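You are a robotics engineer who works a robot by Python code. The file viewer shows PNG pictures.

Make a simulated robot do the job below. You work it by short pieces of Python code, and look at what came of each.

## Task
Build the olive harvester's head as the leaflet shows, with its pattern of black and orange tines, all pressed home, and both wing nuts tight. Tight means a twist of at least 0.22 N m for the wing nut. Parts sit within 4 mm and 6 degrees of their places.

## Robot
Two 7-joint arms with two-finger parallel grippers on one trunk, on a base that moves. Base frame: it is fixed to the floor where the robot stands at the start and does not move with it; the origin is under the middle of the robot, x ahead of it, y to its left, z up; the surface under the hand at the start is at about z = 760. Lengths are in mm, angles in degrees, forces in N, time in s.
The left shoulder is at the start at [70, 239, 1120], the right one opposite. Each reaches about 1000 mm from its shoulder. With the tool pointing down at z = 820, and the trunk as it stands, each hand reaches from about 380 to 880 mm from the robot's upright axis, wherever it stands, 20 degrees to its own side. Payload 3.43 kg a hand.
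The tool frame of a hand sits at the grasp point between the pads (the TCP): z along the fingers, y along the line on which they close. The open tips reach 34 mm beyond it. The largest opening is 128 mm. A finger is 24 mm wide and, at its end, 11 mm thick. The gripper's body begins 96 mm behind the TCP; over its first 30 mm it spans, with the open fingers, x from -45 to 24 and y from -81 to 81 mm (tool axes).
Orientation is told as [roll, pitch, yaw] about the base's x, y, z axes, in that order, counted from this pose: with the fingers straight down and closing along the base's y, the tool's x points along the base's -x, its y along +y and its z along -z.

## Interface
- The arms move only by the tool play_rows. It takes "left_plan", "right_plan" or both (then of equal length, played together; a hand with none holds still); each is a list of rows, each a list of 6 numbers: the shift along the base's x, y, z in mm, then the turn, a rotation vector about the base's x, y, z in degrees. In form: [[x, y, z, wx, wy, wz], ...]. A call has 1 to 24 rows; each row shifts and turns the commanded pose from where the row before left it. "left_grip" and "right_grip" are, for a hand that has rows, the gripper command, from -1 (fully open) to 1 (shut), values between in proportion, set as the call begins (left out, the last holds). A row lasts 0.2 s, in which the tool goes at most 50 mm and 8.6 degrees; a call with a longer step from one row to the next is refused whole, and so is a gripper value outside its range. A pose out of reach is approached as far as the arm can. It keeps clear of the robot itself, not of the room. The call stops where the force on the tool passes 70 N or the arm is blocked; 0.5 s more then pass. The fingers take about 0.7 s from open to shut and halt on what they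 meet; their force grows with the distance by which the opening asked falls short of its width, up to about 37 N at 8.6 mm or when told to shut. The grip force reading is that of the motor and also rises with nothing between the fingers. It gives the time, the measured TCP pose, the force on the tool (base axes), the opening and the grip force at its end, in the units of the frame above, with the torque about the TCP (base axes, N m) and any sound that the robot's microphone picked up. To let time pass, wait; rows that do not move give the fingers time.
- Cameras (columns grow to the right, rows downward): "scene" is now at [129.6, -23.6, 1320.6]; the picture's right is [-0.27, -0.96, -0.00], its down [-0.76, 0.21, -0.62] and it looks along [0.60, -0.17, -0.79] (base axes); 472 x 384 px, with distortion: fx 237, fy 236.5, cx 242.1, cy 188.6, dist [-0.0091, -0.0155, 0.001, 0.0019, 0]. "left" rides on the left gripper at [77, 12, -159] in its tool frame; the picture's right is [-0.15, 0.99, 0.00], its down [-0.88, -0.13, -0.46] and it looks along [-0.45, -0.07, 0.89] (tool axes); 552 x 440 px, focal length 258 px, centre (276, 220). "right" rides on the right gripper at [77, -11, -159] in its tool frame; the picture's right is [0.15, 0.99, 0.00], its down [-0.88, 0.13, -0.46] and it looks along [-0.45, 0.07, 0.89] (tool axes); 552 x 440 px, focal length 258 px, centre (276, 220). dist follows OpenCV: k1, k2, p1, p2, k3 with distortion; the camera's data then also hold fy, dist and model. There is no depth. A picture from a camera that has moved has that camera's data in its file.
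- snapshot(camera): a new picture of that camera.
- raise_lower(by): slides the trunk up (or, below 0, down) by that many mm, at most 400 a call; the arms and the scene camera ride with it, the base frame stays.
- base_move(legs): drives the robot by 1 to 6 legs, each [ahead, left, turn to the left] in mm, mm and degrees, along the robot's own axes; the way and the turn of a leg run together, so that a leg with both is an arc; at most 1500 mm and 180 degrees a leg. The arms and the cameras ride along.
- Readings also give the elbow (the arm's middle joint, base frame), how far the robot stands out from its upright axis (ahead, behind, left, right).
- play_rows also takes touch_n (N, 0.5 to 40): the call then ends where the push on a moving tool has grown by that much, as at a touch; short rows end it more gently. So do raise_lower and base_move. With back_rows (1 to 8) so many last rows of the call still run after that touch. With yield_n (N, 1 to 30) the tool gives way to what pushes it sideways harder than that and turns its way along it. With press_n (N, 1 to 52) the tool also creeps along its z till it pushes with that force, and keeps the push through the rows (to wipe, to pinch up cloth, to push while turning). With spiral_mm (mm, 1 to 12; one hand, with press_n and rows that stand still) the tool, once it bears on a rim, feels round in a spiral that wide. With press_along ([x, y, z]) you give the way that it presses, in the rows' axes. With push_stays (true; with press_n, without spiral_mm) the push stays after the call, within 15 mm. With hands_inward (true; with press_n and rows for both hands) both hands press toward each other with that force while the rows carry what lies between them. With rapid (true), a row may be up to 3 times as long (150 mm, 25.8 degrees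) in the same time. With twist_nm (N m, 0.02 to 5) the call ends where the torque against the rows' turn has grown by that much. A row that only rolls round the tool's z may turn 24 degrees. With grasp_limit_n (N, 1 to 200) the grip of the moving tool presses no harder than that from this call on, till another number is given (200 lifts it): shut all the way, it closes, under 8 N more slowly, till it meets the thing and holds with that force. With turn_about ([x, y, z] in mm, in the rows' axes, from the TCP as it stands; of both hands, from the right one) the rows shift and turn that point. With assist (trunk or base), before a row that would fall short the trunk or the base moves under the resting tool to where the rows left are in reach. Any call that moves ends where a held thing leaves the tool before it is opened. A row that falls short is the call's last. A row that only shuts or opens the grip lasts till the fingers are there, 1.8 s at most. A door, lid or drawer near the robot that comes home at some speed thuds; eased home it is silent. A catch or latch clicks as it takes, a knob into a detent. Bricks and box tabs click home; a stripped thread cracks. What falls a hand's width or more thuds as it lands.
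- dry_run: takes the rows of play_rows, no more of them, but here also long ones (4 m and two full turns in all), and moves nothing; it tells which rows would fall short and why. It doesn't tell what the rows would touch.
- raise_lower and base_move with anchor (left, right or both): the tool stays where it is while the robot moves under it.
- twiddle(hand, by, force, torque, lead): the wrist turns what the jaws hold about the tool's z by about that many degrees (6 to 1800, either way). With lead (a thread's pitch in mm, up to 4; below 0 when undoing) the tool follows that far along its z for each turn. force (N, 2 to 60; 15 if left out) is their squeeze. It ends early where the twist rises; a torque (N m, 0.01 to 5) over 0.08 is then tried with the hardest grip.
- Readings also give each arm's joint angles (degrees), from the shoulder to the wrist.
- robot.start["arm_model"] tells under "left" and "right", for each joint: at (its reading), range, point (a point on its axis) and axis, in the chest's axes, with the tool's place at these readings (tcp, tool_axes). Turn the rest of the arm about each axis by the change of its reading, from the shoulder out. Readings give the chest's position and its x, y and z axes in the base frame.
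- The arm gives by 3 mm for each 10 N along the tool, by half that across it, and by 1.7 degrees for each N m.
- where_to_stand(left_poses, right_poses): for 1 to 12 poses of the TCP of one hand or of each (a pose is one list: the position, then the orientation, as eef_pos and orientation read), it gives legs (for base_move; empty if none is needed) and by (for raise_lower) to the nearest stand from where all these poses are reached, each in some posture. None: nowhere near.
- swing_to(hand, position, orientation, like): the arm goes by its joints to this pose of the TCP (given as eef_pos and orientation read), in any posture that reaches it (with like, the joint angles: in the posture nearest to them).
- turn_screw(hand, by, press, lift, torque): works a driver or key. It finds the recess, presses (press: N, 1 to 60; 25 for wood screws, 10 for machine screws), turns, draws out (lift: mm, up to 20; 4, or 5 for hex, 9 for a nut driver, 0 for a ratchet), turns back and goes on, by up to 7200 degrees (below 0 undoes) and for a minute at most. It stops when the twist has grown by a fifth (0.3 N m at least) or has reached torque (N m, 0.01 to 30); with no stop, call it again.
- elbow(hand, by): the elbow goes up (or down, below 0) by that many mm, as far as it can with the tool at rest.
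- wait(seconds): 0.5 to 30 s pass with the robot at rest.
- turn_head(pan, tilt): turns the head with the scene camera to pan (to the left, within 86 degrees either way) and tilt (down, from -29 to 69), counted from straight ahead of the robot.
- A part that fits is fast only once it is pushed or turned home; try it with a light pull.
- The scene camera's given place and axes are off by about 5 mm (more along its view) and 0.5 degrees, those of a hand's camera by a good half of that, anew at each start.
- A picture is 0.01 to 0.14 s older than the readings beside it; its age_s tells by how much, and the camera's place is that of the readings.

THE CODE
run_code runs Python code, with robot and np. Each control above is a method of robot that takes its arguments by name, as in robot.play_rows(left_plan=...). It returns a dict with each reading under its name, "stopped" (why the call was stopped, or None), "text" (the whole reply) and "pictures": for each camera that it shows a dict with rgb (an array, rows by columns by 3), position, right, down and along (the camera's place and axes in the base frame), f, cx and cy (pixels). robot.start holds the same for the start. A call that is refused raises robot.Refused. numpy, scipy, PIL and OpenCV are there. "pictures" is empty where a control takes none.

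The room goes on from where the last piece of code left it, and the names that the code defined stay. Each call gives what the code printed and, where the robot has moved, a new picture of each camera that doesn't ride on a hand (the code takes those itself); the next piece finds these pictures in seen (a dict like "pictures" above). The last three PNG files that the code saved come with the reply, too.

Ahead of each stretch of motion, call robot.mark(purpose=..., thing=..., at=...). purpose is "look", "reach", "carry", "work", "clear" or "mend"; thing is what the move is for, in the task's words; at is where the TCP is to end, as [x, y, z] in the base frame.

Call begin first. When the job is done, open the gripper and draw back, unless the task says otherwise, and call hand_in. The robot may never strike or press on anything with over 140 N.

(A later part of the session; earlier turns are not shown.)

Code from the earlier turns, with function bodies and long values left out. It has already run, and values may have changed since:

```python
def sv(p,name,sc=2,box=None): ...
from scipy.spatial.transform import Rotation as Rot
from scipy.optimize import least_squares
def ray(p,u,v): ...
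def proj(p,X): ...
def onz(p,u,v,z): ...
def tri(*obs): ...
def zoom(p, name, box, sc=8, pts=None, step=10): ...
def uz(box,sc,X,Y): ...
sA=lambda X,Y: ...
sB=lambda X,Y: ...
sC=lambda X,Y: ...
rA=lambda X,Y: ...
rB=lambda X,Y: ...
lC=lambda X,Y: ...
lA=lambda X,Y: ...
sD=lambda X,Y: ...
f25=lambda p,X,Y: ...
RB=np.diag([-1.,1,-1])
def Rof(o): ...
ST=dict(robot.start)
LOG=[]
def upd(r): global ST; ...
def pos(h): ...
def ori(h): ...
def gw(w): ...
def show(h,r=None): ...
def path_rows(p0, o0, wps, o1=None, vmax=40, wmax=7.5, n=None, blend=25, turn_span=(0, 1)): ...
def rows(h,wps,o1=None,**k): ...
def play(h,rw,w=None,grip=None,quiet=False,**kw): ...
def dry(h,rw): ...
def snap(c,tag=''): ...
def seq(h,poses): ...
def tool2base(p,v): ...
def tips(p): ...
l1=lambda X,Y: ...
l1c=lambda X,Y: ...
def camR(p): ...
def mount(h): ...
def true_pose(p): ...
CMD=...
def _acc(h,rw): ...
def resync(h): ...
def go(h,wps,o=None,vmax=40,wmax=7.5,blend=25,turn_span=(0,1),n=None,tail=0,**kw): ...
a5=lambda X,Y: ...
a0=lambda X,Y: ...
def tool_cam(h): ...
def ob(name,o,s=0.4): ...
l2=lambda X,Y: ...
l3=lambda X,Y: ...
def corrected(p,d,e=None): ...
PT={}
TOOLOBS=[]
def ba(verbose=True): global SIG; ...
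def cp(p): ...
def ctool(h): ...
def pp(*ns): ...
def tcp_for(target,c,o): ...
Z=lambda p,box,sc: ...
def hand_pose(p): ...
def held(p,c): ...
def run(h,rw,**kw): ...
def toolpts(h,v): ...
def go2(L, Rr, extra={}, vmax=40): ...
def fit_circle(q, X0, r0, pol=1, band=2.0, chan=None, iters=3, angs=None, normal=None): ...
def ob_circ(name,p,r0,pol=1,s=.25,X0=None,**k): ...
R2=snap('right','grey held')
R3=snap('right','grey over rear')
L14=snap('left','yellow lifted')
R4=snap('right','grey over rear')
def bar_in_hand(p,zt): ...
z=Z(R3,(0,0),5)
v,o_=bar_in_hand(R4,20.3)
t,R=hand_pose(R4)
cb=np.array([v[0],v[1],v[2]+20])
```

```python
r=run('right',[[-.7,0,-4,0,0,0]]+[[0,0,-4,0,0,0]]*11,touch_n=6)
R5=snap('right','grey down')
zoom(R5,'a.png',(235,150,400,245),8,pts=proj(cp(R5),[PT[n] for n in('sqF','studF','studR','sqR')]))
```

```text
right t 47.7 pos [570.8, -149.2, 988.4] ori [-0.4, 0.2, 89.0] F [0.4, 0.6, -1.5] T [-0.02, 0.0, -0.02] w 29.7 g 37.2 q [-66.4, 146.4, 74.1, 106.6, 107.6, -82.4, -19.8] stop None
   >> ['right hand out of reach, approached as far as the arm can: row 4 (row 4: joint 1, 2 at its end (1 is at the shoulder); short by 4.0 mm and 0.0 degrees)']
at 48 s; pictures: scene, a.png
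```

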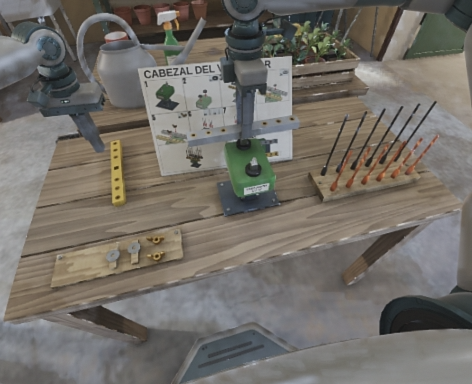

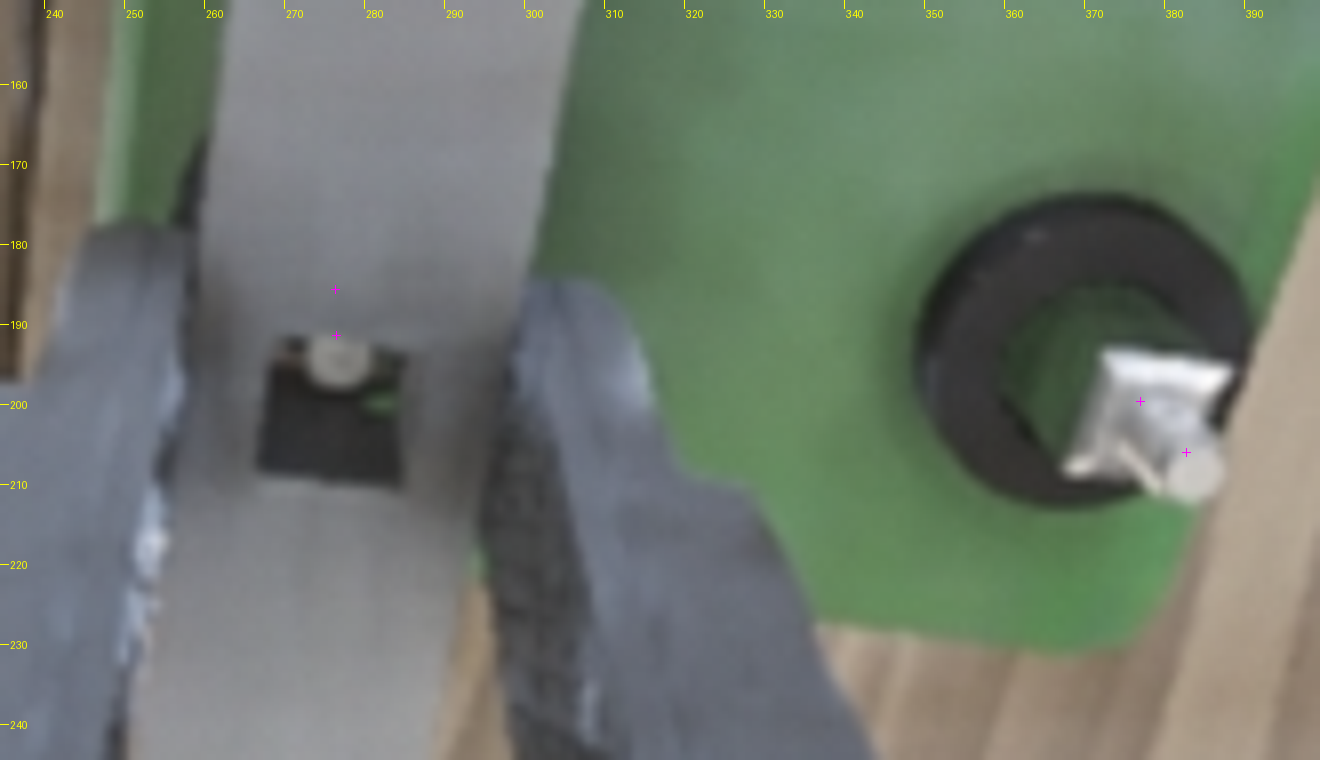

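```python
print(LOG[-1][-900:])
AM=robot.start['arm_model']
def fk(h,q):
    m=AM[h]; R=np.eye(3); t=np.zeros(3); el=None
    for i in range(7):
        Ri=Rot.from_rotvec(np.array(m['axis'][i])/np.linalg.norm(m['axis'][i])*(q[i]-m['at'][i]),degrees=True).as_matrix(); p=np.array(m['point'][i])
        if i==3: el=R@p+t
        t=t+R@(p-Ri@p); R=R@Ri
    return R@np.array(m['tcp'])+t, R@np.array(m['tool_axes']).T, el
def chest(): return np.array(ST['chest position']),np.array(ST['chest axes']).T
def ik_family(h,P_,o,dz=0,n=40,seed=0):
    cpos,CR=chest(); cpos=cpos+[0,0,dz]; rg=np.array(AM[h]['range']); rng=np.random.default_rng(seed); out=[]
    Pt=CR.T@(np.array(P_)-cpos); Rt=CR.T@Rof(o)
    def f(q):
        p,R,_=fk(h,q); return np.r_[p-Pt,Rot.from_matrix(R@Rt.T).as_rotvec()*300]
    for k in range(n):
        s=least_squares(f,rng.uniform(rg[:,0],rg[:,1]),bounds=(rg[:,0],rg[:,1]),max_nfev=60)
        if s.cost<.5: out.append(np.r_[s.x,(CR@fk(h,s.x)[2]+cpos),np.minimum(s.x-rg[:,0],rg[:,1]-s.x).min()])
    out=np.array(out); return out[np.argsort(out[:,9])] if len(out) else out
cpos,CR=chest(); print(CR@fk('right',ST['right_joint angles'])[0]+cpos, ST['right_elbow'])
print(ik_family('right',[572,-148,988],[0,0,89],n=30).round(0))
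print(robot.dry_run(right_plan=[[0,0,-35,0,0,0]])['text'])
```

```text
force: 29.0
left_joint angles: [93.3, 33.6, -91.3, 82.0, 92.0, -90.8, 43.5]
left_elbow: [446.3, 452.6, 1139.5]
right_eef_pos: [570.8, -149.2, 988.4]
right_orientation: [-0.4, 0.2, 89.0]
right_contact_force: [0.4, 0.6, -1.5]
right_torque: [-0.02, 0.0, -0.02]
right_gripper_width: 29.7
right_grasp_force: 37.2
right_joint angles: [-66.4, 146.4, 74.1, 106.6, 107.6, -82.4, -19.8]
right_elbow: [419.1, -448.6, 1262.3]
right hand out of reach, approached as far as the arm can: row 4 (row 4: joint 1, 2 at its end (1 is at the shoulder); short by 4.0 mm and 0.0 degrees)
right joints allow a turn about the tool's z of: [190.0, -150.0]
trunk travel left (down, up): [-599.0, 341.0]
robot x, y, heading: [-1.5, -1.2, 0.1]
stands out: [753.0, 299.0, 524.0, 526.0]
chest position: [4.7, -0.1, 1119.6]
chest axes: [[1.0, 0.0, -0.0048], [0.0, 1.0, -0.0001], [0.0048, 0.0001, 1.0]]
head pan, tilt: [-15.6, 51.6]
[ 567.8  -147.33  990.97] [419.1, -448.6, 1262.3]
[[  82.   31.  -62.  106.  -90.  115.  164.  452. -431. 1082.    0.]
 [  82.   31.  -62.  106.  -90.  115.  164.  452. -431. 1083.    0.]
 [  87.   33.  -70.  106.   93. -109.  -16.  448. -443. 1115.    6.]
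 [  97.   35.  -83.  106.   98.  -99.  -17.  438. -454. 1169.   16.]
 [ -66.  147.   73.  106.  -72.   81.  159.  418. -446. 1264.    0.]
 [ -66.  147.   73.  106.  108.  -81.  -21.  417. -446. 1265.    0.]
 [ -66.  147.   72.  106.  -71.   81.  159.  417. -446. 1265.    0.]
 [ -66.  147.   72.  106.  -71.   81.  159.  417. -446. 1266.    0.]
 [ -66.  147.   72.  106.  -71.   81.  159.  417. -446. 1266.    0.]
 [ -65.  147.   71.  106.  109.  -80.  -21.  416. -444. 1270.    0.]
 [ 138.   17. -146.  106.  -44.   53.  140.  369. -345. 1410.    1.]
 [ 138.   16. -147.  106.  -43.   52.  139.  368. -340. 1413.    0.]]
right hand would fall short: row 1 (row 1: joint 1, 2 at its end (1 is at the shoulder); short by 12.0 mm and 0.0 degrees; another posture of the arm reaches the last pose; with assist the robot looks for a place from which the rows are in reach)
at 48 s; pictures: scene
```

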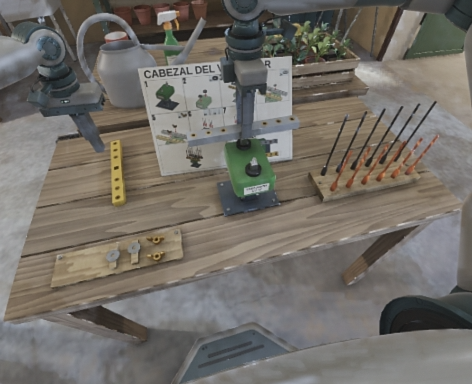

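```python
z=Z(R5,(235,150),8); ob('studF',z(1194,474),.3); ob('studR',z(338,361),.35); ob('sqF',z(1147,423),.5)
ba(); v,o_=bar_in_hand(R5,20.3); cb=np.array([v[0],v[1],v[2]+20])
print('bar bottom centre',held(R5,cb),'target',PT['sqR'],'r4',held(R4,cb))
resync('right')
for d in ([0,1,0],[0,0,1],[1,0,0],[1,1,2]): print(d,robot.dry_run(right_plan=[d+[0,0,0]])['text'])
```

```text
rms 0.4036965827035814 {'left': array([ 1.28, -0.29, -1.33,  0.03, -0.25, -0.08]), 'right': array([-0.18,  1.27,  0.87, -0.26,  0.05,  0.11]), 'scene': array([ 0.79, -1.04,  3.03, -0.35,  0.05, -0.18])} sig [0.41 0.78 1.21 0.09 0.09 0.07 0.4  0.82 1.2  0.11 0.11 0.09 1.58 2.25 1.3  0.21 0.14 0.11]
  hole 85 [84.51 -0.13 20.3 ] 7.41 0.03
  hole 50 [49.37 -0.09 20.3 ] 7.35 0.03
  hole -50 [-50.81  -0.04  20.3 ] 7.32 0.06
  pose in hand [-0.53 -0.1  19.77 -0.05  0.16] [ 0.01  0.   -0.02 -0.    0.01  0.  ]
bar bottom centre [ 572.4  -149.13  948.93] target [ 572.25 -148.24  938.14] r4 [ 572.85 -148.36  961.61]
[0, 1, 0] every row is in reach
[0, 0, 1] every row is in reach
[1, 0, 0] every row is in reach
[1, 1, 2] every row is in reach
at 48 s; pictures: scene
```

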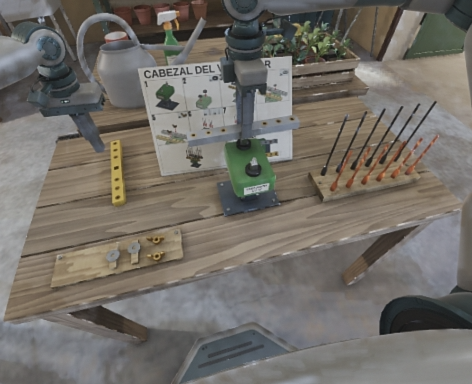

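```python
r=upd(robot.raise_lower(by=-36,touch_n=8)); LOG.append(r['text']); show('right'); show('left'); print(r['text'][-400:])
R6=snap('right','grey down2')
zoom(R6,'a.png',(235,150,420,255),7,pts=proj(cp(R6),[PT[n] for n in('sqF','studF','studR','sqR')]))
print(held(R6,cb))
```

```text
right t 50.5 pos [571.7, -147.8, 959.9] ori [-0.2, 0.1, 89.0] F [0.2, 1.5, 0.4] T [0.08, -0.04, -0.01] w 29.7 g 37.0 q [-66.1, 146.4, 74.1, 106.5, 108.0, -82.4, -19.9] stop the force on the tool changed by as much as was asked; the commanded pose is now the measured one
left t 50.5 pos [699.1, 221.6, 876.5] ori [0.3, -0.3, -4.9] F [-0.8, 0.7, 0.8] T [-0.03, 0.01, 0.0] w 0.0 g 28.5 q [92.9, 33.6, -90.7, 81.8, 91.6, -91.1, 43.4] stop the force on the tool changed by as much as was asked; the commanded pose is now the measured one
 [416.7, -450.7, 1233.7]
trunk travel left (down, up): [-570.0, 370.0]
robot x, y, heading: [-1.5, -1.2, 0.1]
stands out: [753.0, 299.0, 524.0, 526.0]
chest position: [4.7, 0.6, 1088.3]
chest axes: [[1.0, 0.0, -0.0046], [0.0, 1.0, -0.0003], [0.0046, 0.0003, 1.0]]
head pan, tilt: [-15.6, 51.6]
stopped: the force on the tool changed by as much as was asked; the commanded pose is now the measured one
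[ 571.89 -147.76  919.47]
at 50 s; pictures: scene, a.png
```

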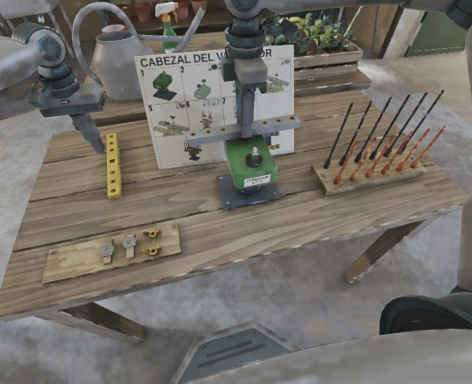

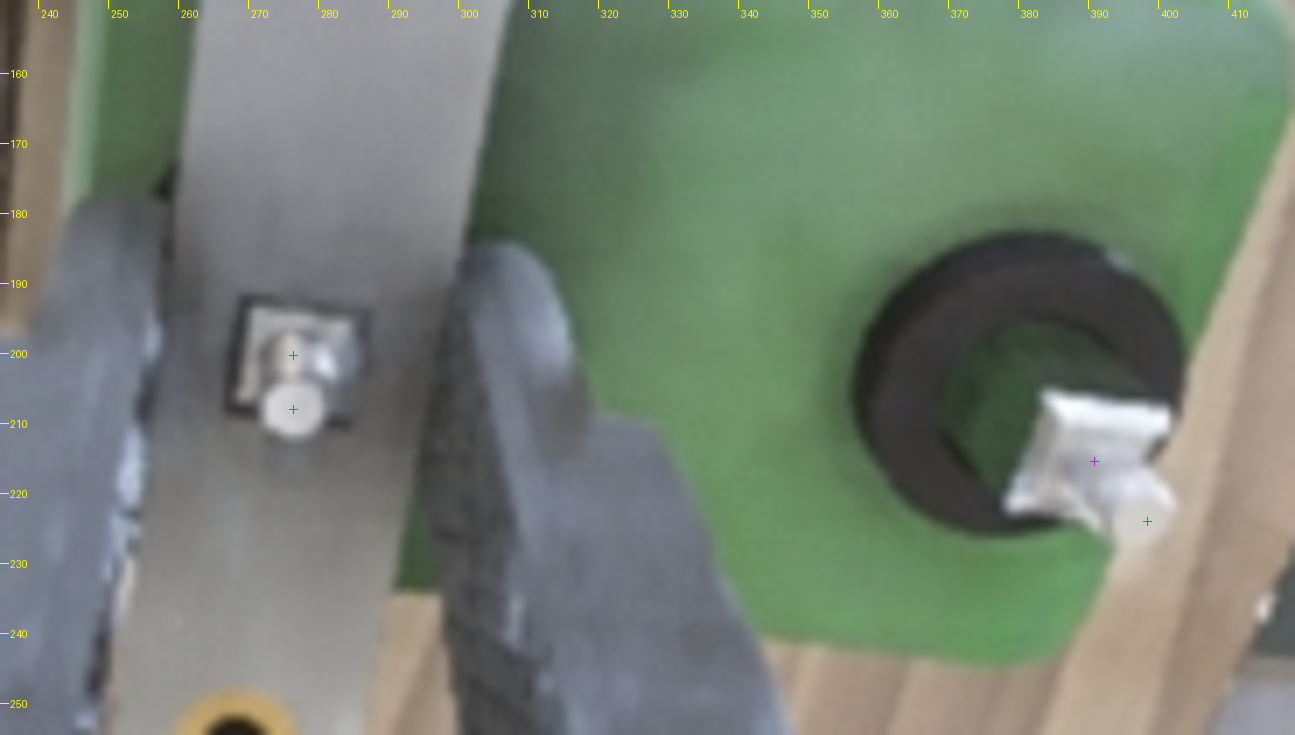

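```python
z=Z(R6,(235,150),7); ob('studF',z(1141,522),.3); ob('studR',z(294,409),.3)
resync('right'); resync('left')
robot.mark(purpose='clear',thing='grey bar',at=[560,-230,1090])
run('right',[[0]*6],w=50)
go('right',[[572,-148,1015],[560,-235,1095]],blend=30)
R7=snap('right','grey placed'); sv(R7,'a.png',2.5)
print(ik_family('right',[520,-420,1100],[0,0,89],n=25).round(0))
```

```text
right t 51.1 pos [571.7, -148.3, 959.9] ori [-0.1, 0.1, 89.0] F [-0.3, -0.3, -0.5] T [-0.01, 0.01, 0.03] w 50.1 g 0.1 q [-66.1, 146.4, 74.0, 106.5, 108.0, -82.4, -19.9] stop None
right t 52.8 pos [559.5, -236.2, 1095.2] ori [-0.1, 0.0, 89.0] F [-0.2, 0.2, 0.2] T [-0.03, 0.03, -0.02] w 50.1 g 0.1 q [-51.0, 138.8, 72.1, 100.8, 119.4, -93.3, -32.9] stop None
[[ 102.  -20.   66.  100.   73.  115.    4.  473. -122. 1186.    0.]
 [ 118.   62.  -89.  100.  108. -113.  -47.  271. -601. 1197.    2.]
 [ 119.   62.  -90.  100.  -71.  112.  133.  270. -601. 1199.    3.]
 [ 107.  -21.   73.  100.   70.  109.    6.  461. -110. 1216.    2.]
 [ 132.   61. -109.  100.  -67.  105.  130.  249. -598. 1239.   10.]
 [ -32.  123.   48.  100.  119.  -94.  -55.  226. -581. 1294.   21.]
 [ 152.   54. -140.  100.  122.  -91.  -58.  218. -571. 1315.    7.]
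 [ -28.  126.   40.  100.  -58.   90.  122.  218. -571. 1316.   21.]
 [ 156.   51. -146.  100.  -55.   87.  120.  212. -559. 1336.    1.]
 [ 129.  -22.  105.  100. -126.  -86. -161.  393. -107. 1342.    1.]
 [ -21.  132.   27.  100.  -52.   83.  117.  206. -545. 1357.   15.]
 [ -16.  144.    9.  100.  141.  -72.  -75.  198. -481. 1419.    3.]
 [ -16.  147.    7.  100.  144.  -70.  -77.  198. -469. 1427.    0.]
 [ 148.  -12.  133.  100. -147.  -68. -142.  313. -173. 1438.   11.]
 [ 151.   -9.  137.  100. -151.  -66. -138.  301. -188. 1448.   10.]]
at 53 s; pictures: scene, a.png
```

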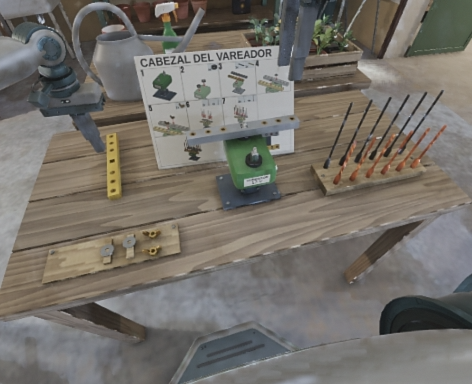

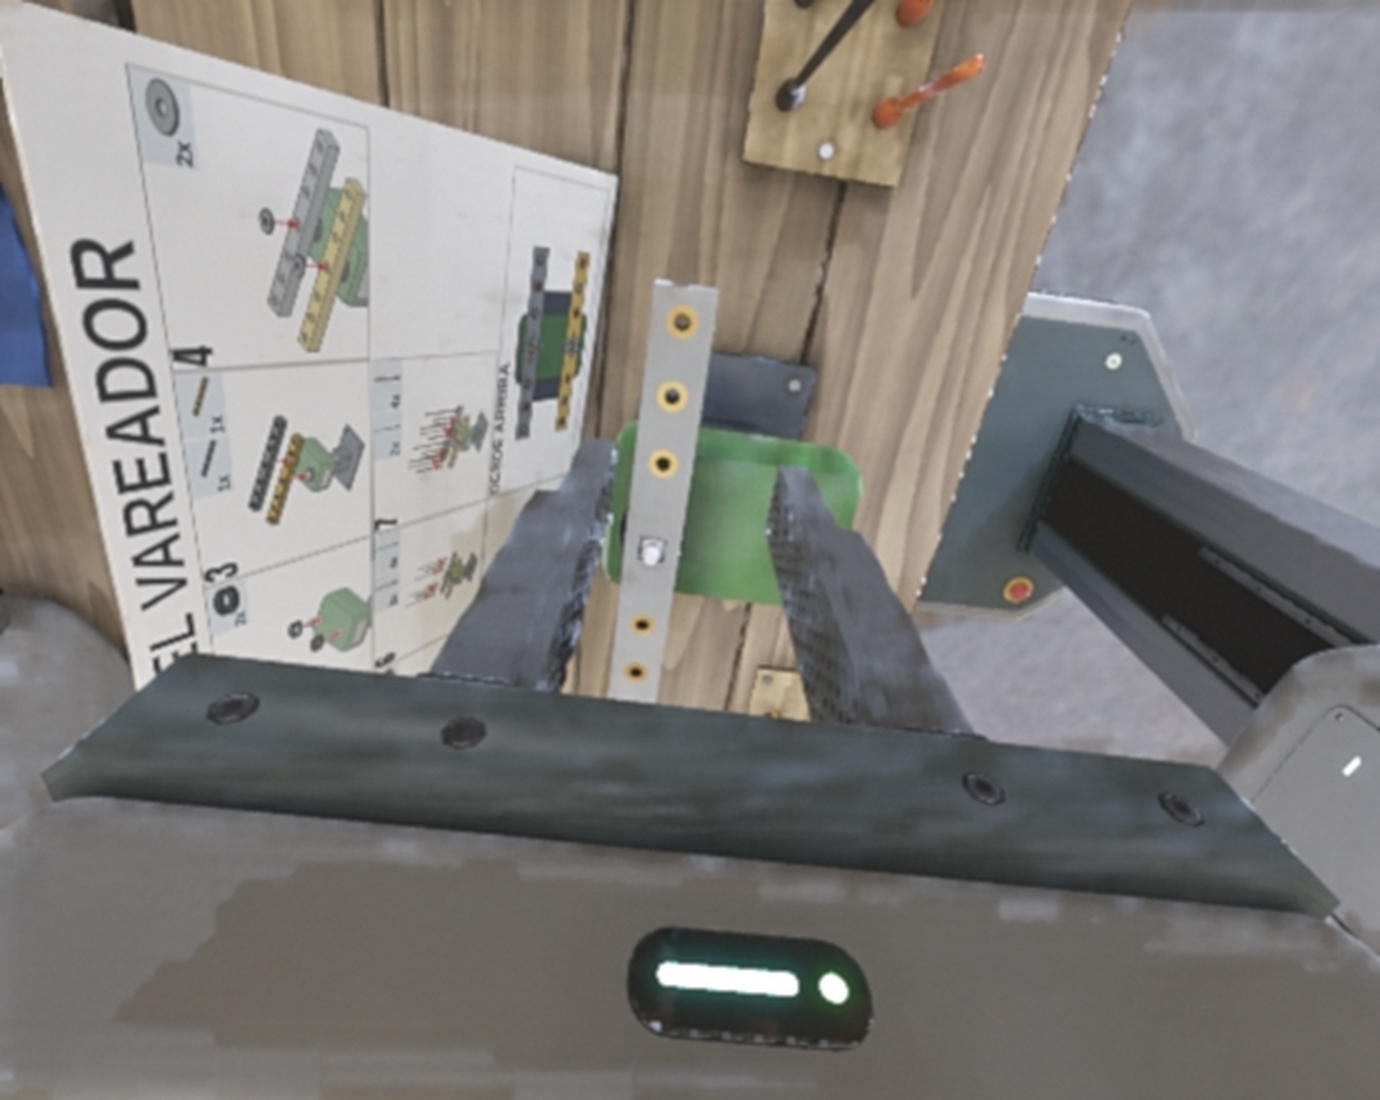

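```python
u=np.array([np.sin(np.radians(1.1)),np.cos(np.radians(1.1)),0])
OFF=[120,85,50,0,-50,-85,-120]
for i,s_ in enumerate(OFF):
    if s_ and i>0: PT['G%d'%i]=np.r_[PT['sqR'][:2],939]+u*s_; ob_circ('G%d'%i,R7,7.4,1,band=3,chan=[-1,0,1])
zoom(R7,'a.png',(285,10,410,175),7,pts=proj(cp(R7),[PT[n] for n in('ot0','rackS','pFR')]))
zoom(R7,'b.png',(240,200,330,295),9,pts=proj(cp(R7),[PT[n] for n in('studR','trayS2')]))
robot.mark(purpose='clear',thing='grey bar',at=[522,-420,1090])
r=upd(robot.swing_to(hand='right',position=[522,-420,1090],orientation=[0,0,89],like=[126,60,-100,100,111,-108,-49])); show('right'); print(r['text'][-300:])
CMD['right']=[np.array([522,-420,1090.]),np.array([0,0,89.])]
R8=snap('right','over rack'); sv(R8,'c.png',2.5)
```

```text
G1 shift [-1.96  1.76] r 7.43 e 0.14 n 48
G2 shift [-1.9   1.47] r 7.52 e 0.11 n 48
G4 shift [-1.83  0.79] r 7.49 e 0.06 n 48
G5 shift [-1.88  0.44] r 7.61 e 0.08 n 48
G6 shift [-1.9   0.26] r 7.42 e 0.08 n 48
right t 61.8 pos [521.9, -419.0, 1089.1] ori [0.2, -0.1, 88.8] F [0.4, 0.5, -0.5] T [-0.03, 0.0, 0.03] w 50.1 g 0.1 q [126.7, 62.5, -101.9, 101.9, 111.0, -106.7, -48.2] stop None
elbow: [253.5, -605.9, 1221.3]
trunk travel left (down, up): [-570.0, 370.0]
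robot x, y, heading: [-1.5, -1.2, 0.1]
stands out: [753.0, 299.0, 523.0, 683.0]
chest position: [4.8, -0.5, 1089.6]
chest axes: [[1.0, 0.0, -0.0042], [0.0, 1.0, 0.0009], [0.0042, -0.0009, 1.0]]
head pan, tilt: [-15.6, 51.6]
at 62 s; pictures: scene, a.png, b.png, c.png
```

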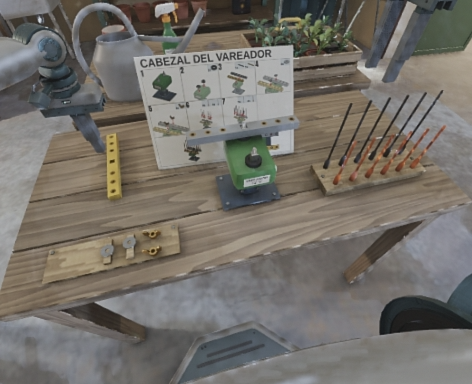

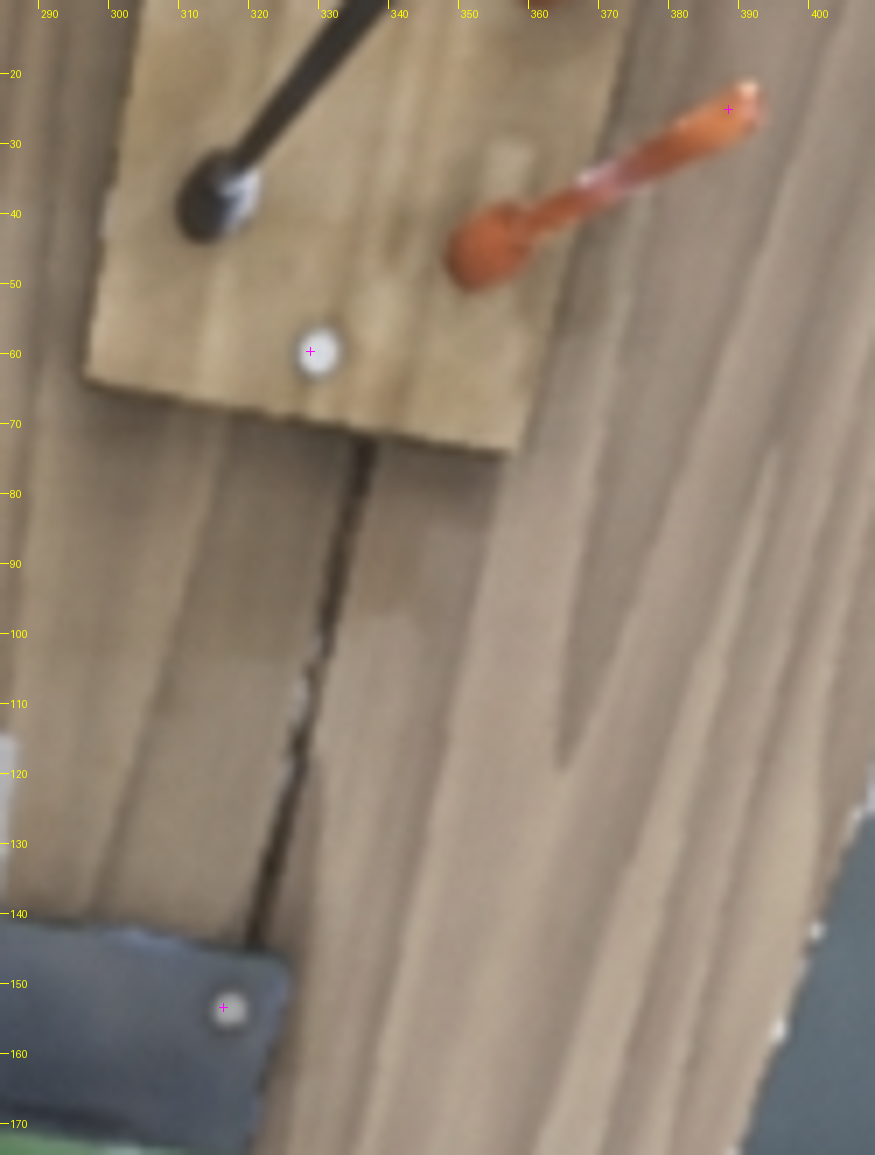

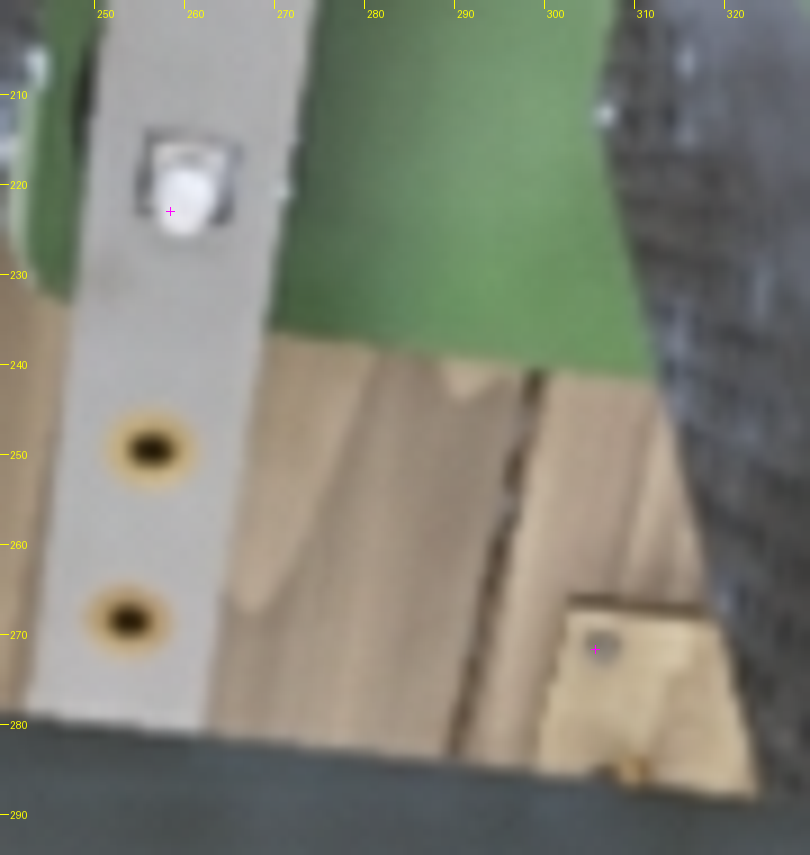

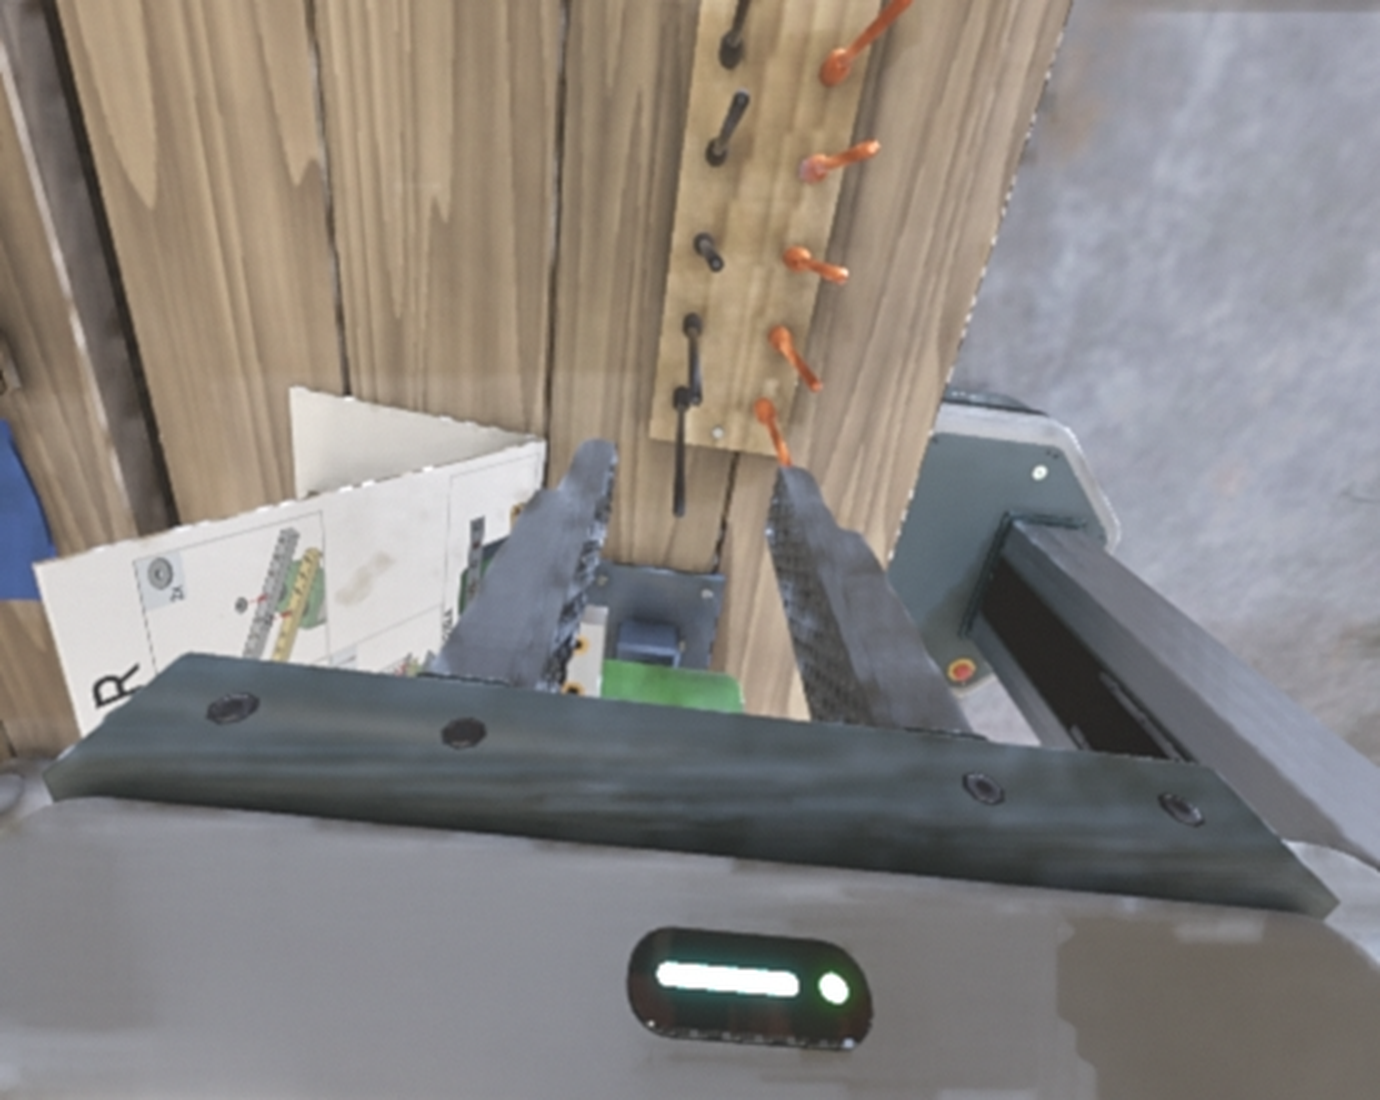

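```python
z=Z(R7,(285,10),7); ob('rackS',z(319,352),.3); ob('pFR',z(229,1009),.3); ob('ot0',z(742,108),.7)
z=Z(R7,(240,200),9); ob('studR',z(183,208),.4); ob('trayS2',z(601,646),.4)
robot.mark(purpose='mend',thing='yellow bar',at=[718,218.8,797])
go('left',[[718,218.8,850],[718,218.8,828]],[0,0,4.6],w=56,vmax=14)
L15=snap('left','yellow again')
v,o_=bar_in_hand(L15,48)
print(held(L15,v[:3]),hand_pose(L15)[0]); sv(L15,'a.png',2)
```

```text
left t 63.3 pos [717.6, 216.8, 829.9] ori [0.1, 0.1, 4.5] F [-0.2, 0.2, -0.7] T [-0.03, 0.0, 0.0] w 55.8 g 0.1 q [89.1, 31.1, -91.9, 76.3, 89.7, -87.5, 49.8] stop None
  hole 85 [84.45  2.46 48.  ] 3.77 0.15
  hole 50 [49.72  2.26 48.  ] 3.96 0.24
  hole -50 [-49.87   2.57  48.  ] 3.85 0.1
  pose in hand [-0.49  2.4  49.3  -0.08 -0.33] [-0.13  0.02  0.19 -0.03 -0.06  0.01]
[717.62 219.92 780.96] [717.38 217.42 830.26]
at 63 s; pictures: scene, a.png
```

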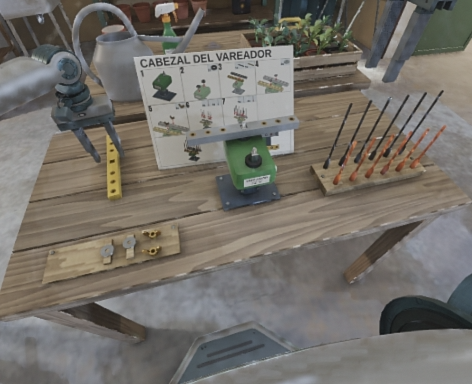

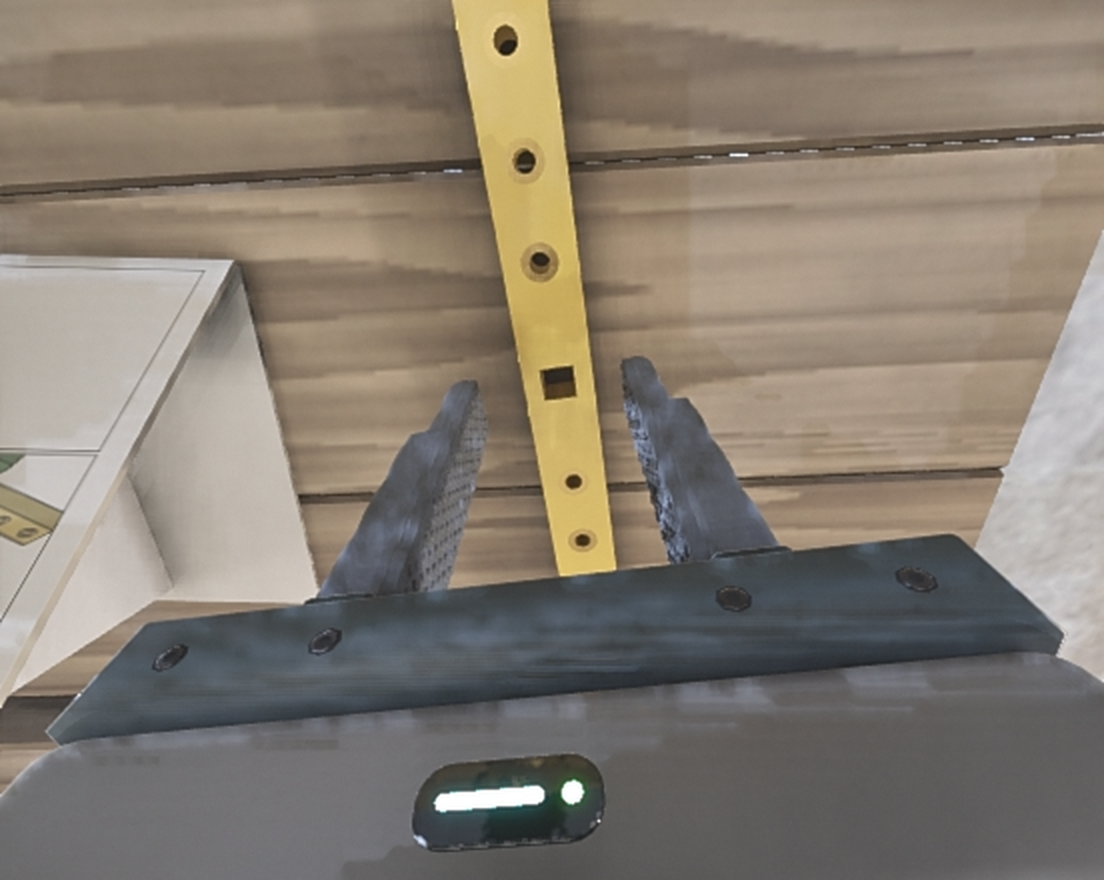

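```python
go('left',[718.2,220.9,795.8],vmax=12)
run('left',[[0]*6],grip=1,grasp_limit_n=200)
run('left',[[0,0,2,0,0,0],[0,0,4,0,0,0],[0,0,6,0,0,0],[0,0,6,0,0,0],[0,0,3,0,0,0],[0]*6,[0]*6])
L16=snap('left','yellow held 2'); v,o_=bar_in_hand(L16,17); sv(L16,'a.png',2)
```

```text
left t 64.7 pos [718.2, 218.7, 796.2] ori [0.2, 0.1, 4.5] F [0.3, 0.0, -0.6] T [0.05, 0.02, 0.01] w 55.8 g 0.0 q [86.3, 31.0, -92.2, 75.5, 87.8, -85.3, 49.3] stop None
left t 65.6 pos [718.7, 218.8, 796.3] ori [0.2, 0.1, 4.5] F [0.3, 0.4, -0.3] T [0.01, -0.02, 0.03] w 29.5 g 36.8 q [86.4, 30.9, -92.2, 75.4, 87.8, -85.4, 49.2] stop None
left t 67.1 pos [719.4, 219.1, 817.7] ori [0.2, 0.2, 4.5] F [0.0, -0.7, -2.7] T [-0.01, -0.01, -0.02] w 29.5 g 36.4 q [87.7, 31.2, -91.3, 76.0, 88.6, -87.2, 49.4] stop None
  hole 85 [85.65 -0.03 17.  ] 3.89 0.16
  hole 50 [50.65 -0.06 17.  ] 4.1 0.13
  hole -50 [-50.03   0.16  17.  ] 3.93 0.1
  pose in hand [ 0.66  0.1  16.49 -0.12 -0.52] [-0.05  0.01  0.08 -0.01 -0.02  0.  ]
at 67 s; pictures: scene, a.png
```

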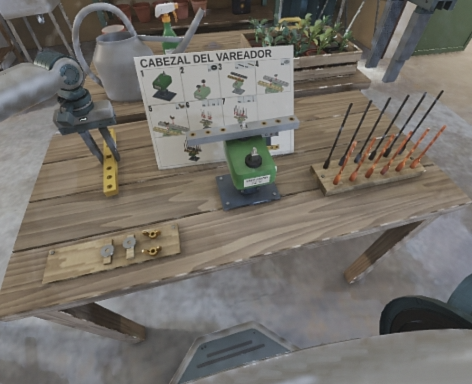

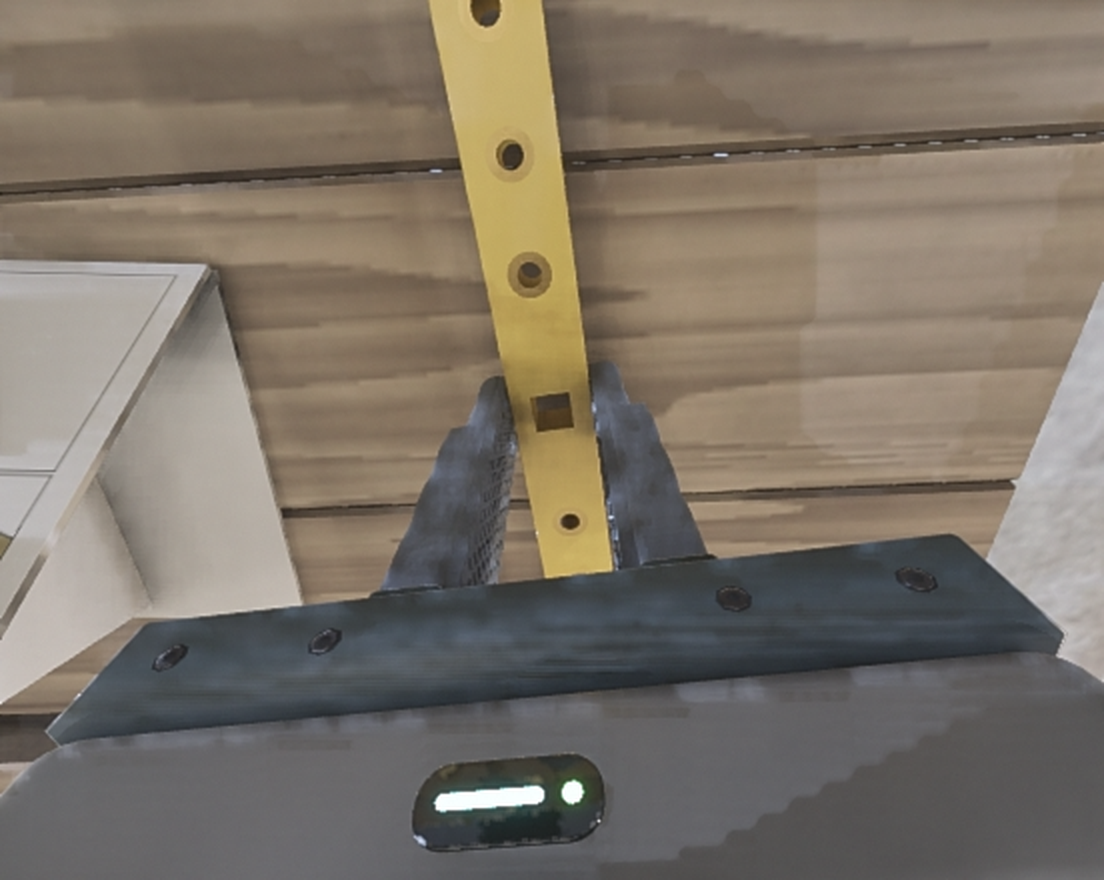

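```python
robot.mark(purpose='carry',thing='yellow bar',at=[482.5,-147,955])
rw=path_rows(*CMD['left'],[[700,222,880],[570,215,985],[490,60,1022],[482.5,-147,1022],[482.5,-147,996]],[0,0,-91.1],vmax=33,blend=40,turn_span=(.08,.62))
p,o=CMD['left']; p=p.copy(); yaw=o[2]
for q in rw:
    p=p+q[:3]; yaw+=q[5]; e=p+135*np.array([np.cos(np.radians(yaw)),np.sin(np.radians(yaw)),0])-[0,0,37]
    print(p.round(0),round(yaw),e.round(0),end=' | ')
d=dry('left',rw)
```

```text
[715. 221. 827.] 5 [850. 232. 790.] | [710. 221. 846.] 5 [844. 232. 809.] | [700. 222. 870.] 3 [835. 228. 833.] | [685. 221. 891.] -4 [819. 211. 854.] | [666. 220. 908.] -12 [798. 193. 871.] | [646. 219. 924.] -19 [773. 175. 887.] | [626. 218. 940.] -26 [747. 158. 903.] | [606. 217. 956.] -34 [718. 142. 919.] | [586. 214. 972.] -41 [688. 125. 935.] | [567. 202. 985.] -48 [658. 101. 948.] | [553. 182. 993.] -55 [630.  71. 956.] | [542. 160. 998.] -63 [604.  40. 961.] | [ 530.  138. 1003.] -70 [577.  11. 966.] | [ 518.  115. 1009.] -77 [549. -16. 972.] | [ 507.   93. 1014.] -84 [520. -41. 977.] | [ 497.   70. 1019.] -91 [495. -65. 982.] | [ 491.   45. 1021.] -91 [489. -90. 984.] | [ 489.   19. 1022.] -91 [ 486. -116.  985.] | [ 488.   -6. 1022.] -91 [ 485. -141.  985.] | [ 487.  -32. 1022.] -91 [ 484. -167.  985.] | [ 486.  -58. 1022.] -91 [ 483. -193.  985.] | [ 485.  -83. 1022.] -91 [ 482. -218.  985.] | [ 484. -109. 1022.] -91 [ 481. -244.  985.] | [ 483. -134. 1020.] -91 [ 480. -269.  983.] | [ 482. -147. 1006.] -91 [ 480. -282.  969.] | [ 482. -147.  996.] -91 [ 480. -282.  959.] | Traceback (most recent call last):
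  File "code42", line 8, in <module>
    d=dry('left',rw)
  File "code6", line 56, in dry
    r=robot.dry_run(**{h+'_plan':rw}); print(len(rw),'rows:',r['text'][:700]); return r
Refused: the rows must be a list of 1 to 24 entries
at 67 s; pictures: none, as the robot has not moved
```

```python
rw=path_rows(*CMD['left'],[[700,222,880],[570,215,985],[490,60,1020],[482.5,-147,1024],[482.5,-147,993]],[0,0,-91.1],vmax=37,blend=30,turn_span=(.08,.62))
d=dry('left',rw)
if 'every row' in d['text']:
    run('left',rw)
    L17=snap('left','yellow over front'); v,o_=bar_in_hand(L17,17); sv(L17,'a.png',2.5)
    zoom(L17,'b.png',(250,60,415,260),6,pts=proj(cp(L17),[PT[n] for n in('studF','studR','pRL','G1','G2','G4')]))
```

```text
Traceback (most recent call last):
  File "code43", line 3, in <module>
    d=dry('left',rw)
  File "code6", line 56, in dry
    r=robot.dry_run(**{h+'_plan':rw}); print(len(rw),'rows:',r['text'][:700]); return r
Refused: the rows must be a list of 1 to 24 entries
at 67 s; pictures: none, as the robot has not moved
```

```python
rw=path_rows(*CMD['left'],[[700,222,880],[570,215,985],[490,60,1020],[482.5,-147,1024],[482.5,-147,993]],[0,0,-91.1],vmax=33,blend=30,turn_span=(.08,.72))
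d=dry('left',rw)
if 'every row' in d['text']:
    run('left',rw)
    L17=snap('left','yellow over front'); v,o_=bar_in_hand(L17,17); sv(L17,'a.png',2.5)
    zoom(L17,'b.png',(250,60,415,260),6,pts=proj(cp(L17),[PT[n] for n in('studF','studR','pRL','G1','G2','G4')]))
```

```text
22 rows: every row is in reach
left t 72.0 pos [481.7, -148.1, 994.3] ori [0.1, 0.1, -90.7] F [-0.3, 0.1, -2.0] T [0.03, -0.01, 0.01] w 29.5 g 36.8 q [102.5, -2.5, -81.9, 92.9, 102.8, -96.8, 6.2] stop None
  hole 85 [85.86 -0.07 17.  ] 4.15 0.08
  hole 50 [50.71 -0.03 17.  ] 4.1 0.08
  hole -50 [-50.01   0.04  17.  ] 3.97 0.11
  pose in hand [ 0.83  0.08 16.   -0.06 -0.2 ] [ 0.01 -0.   -0.01  0.    0.   -0.  ]
at 72 s; pictures: scene, a.png, b.png
```

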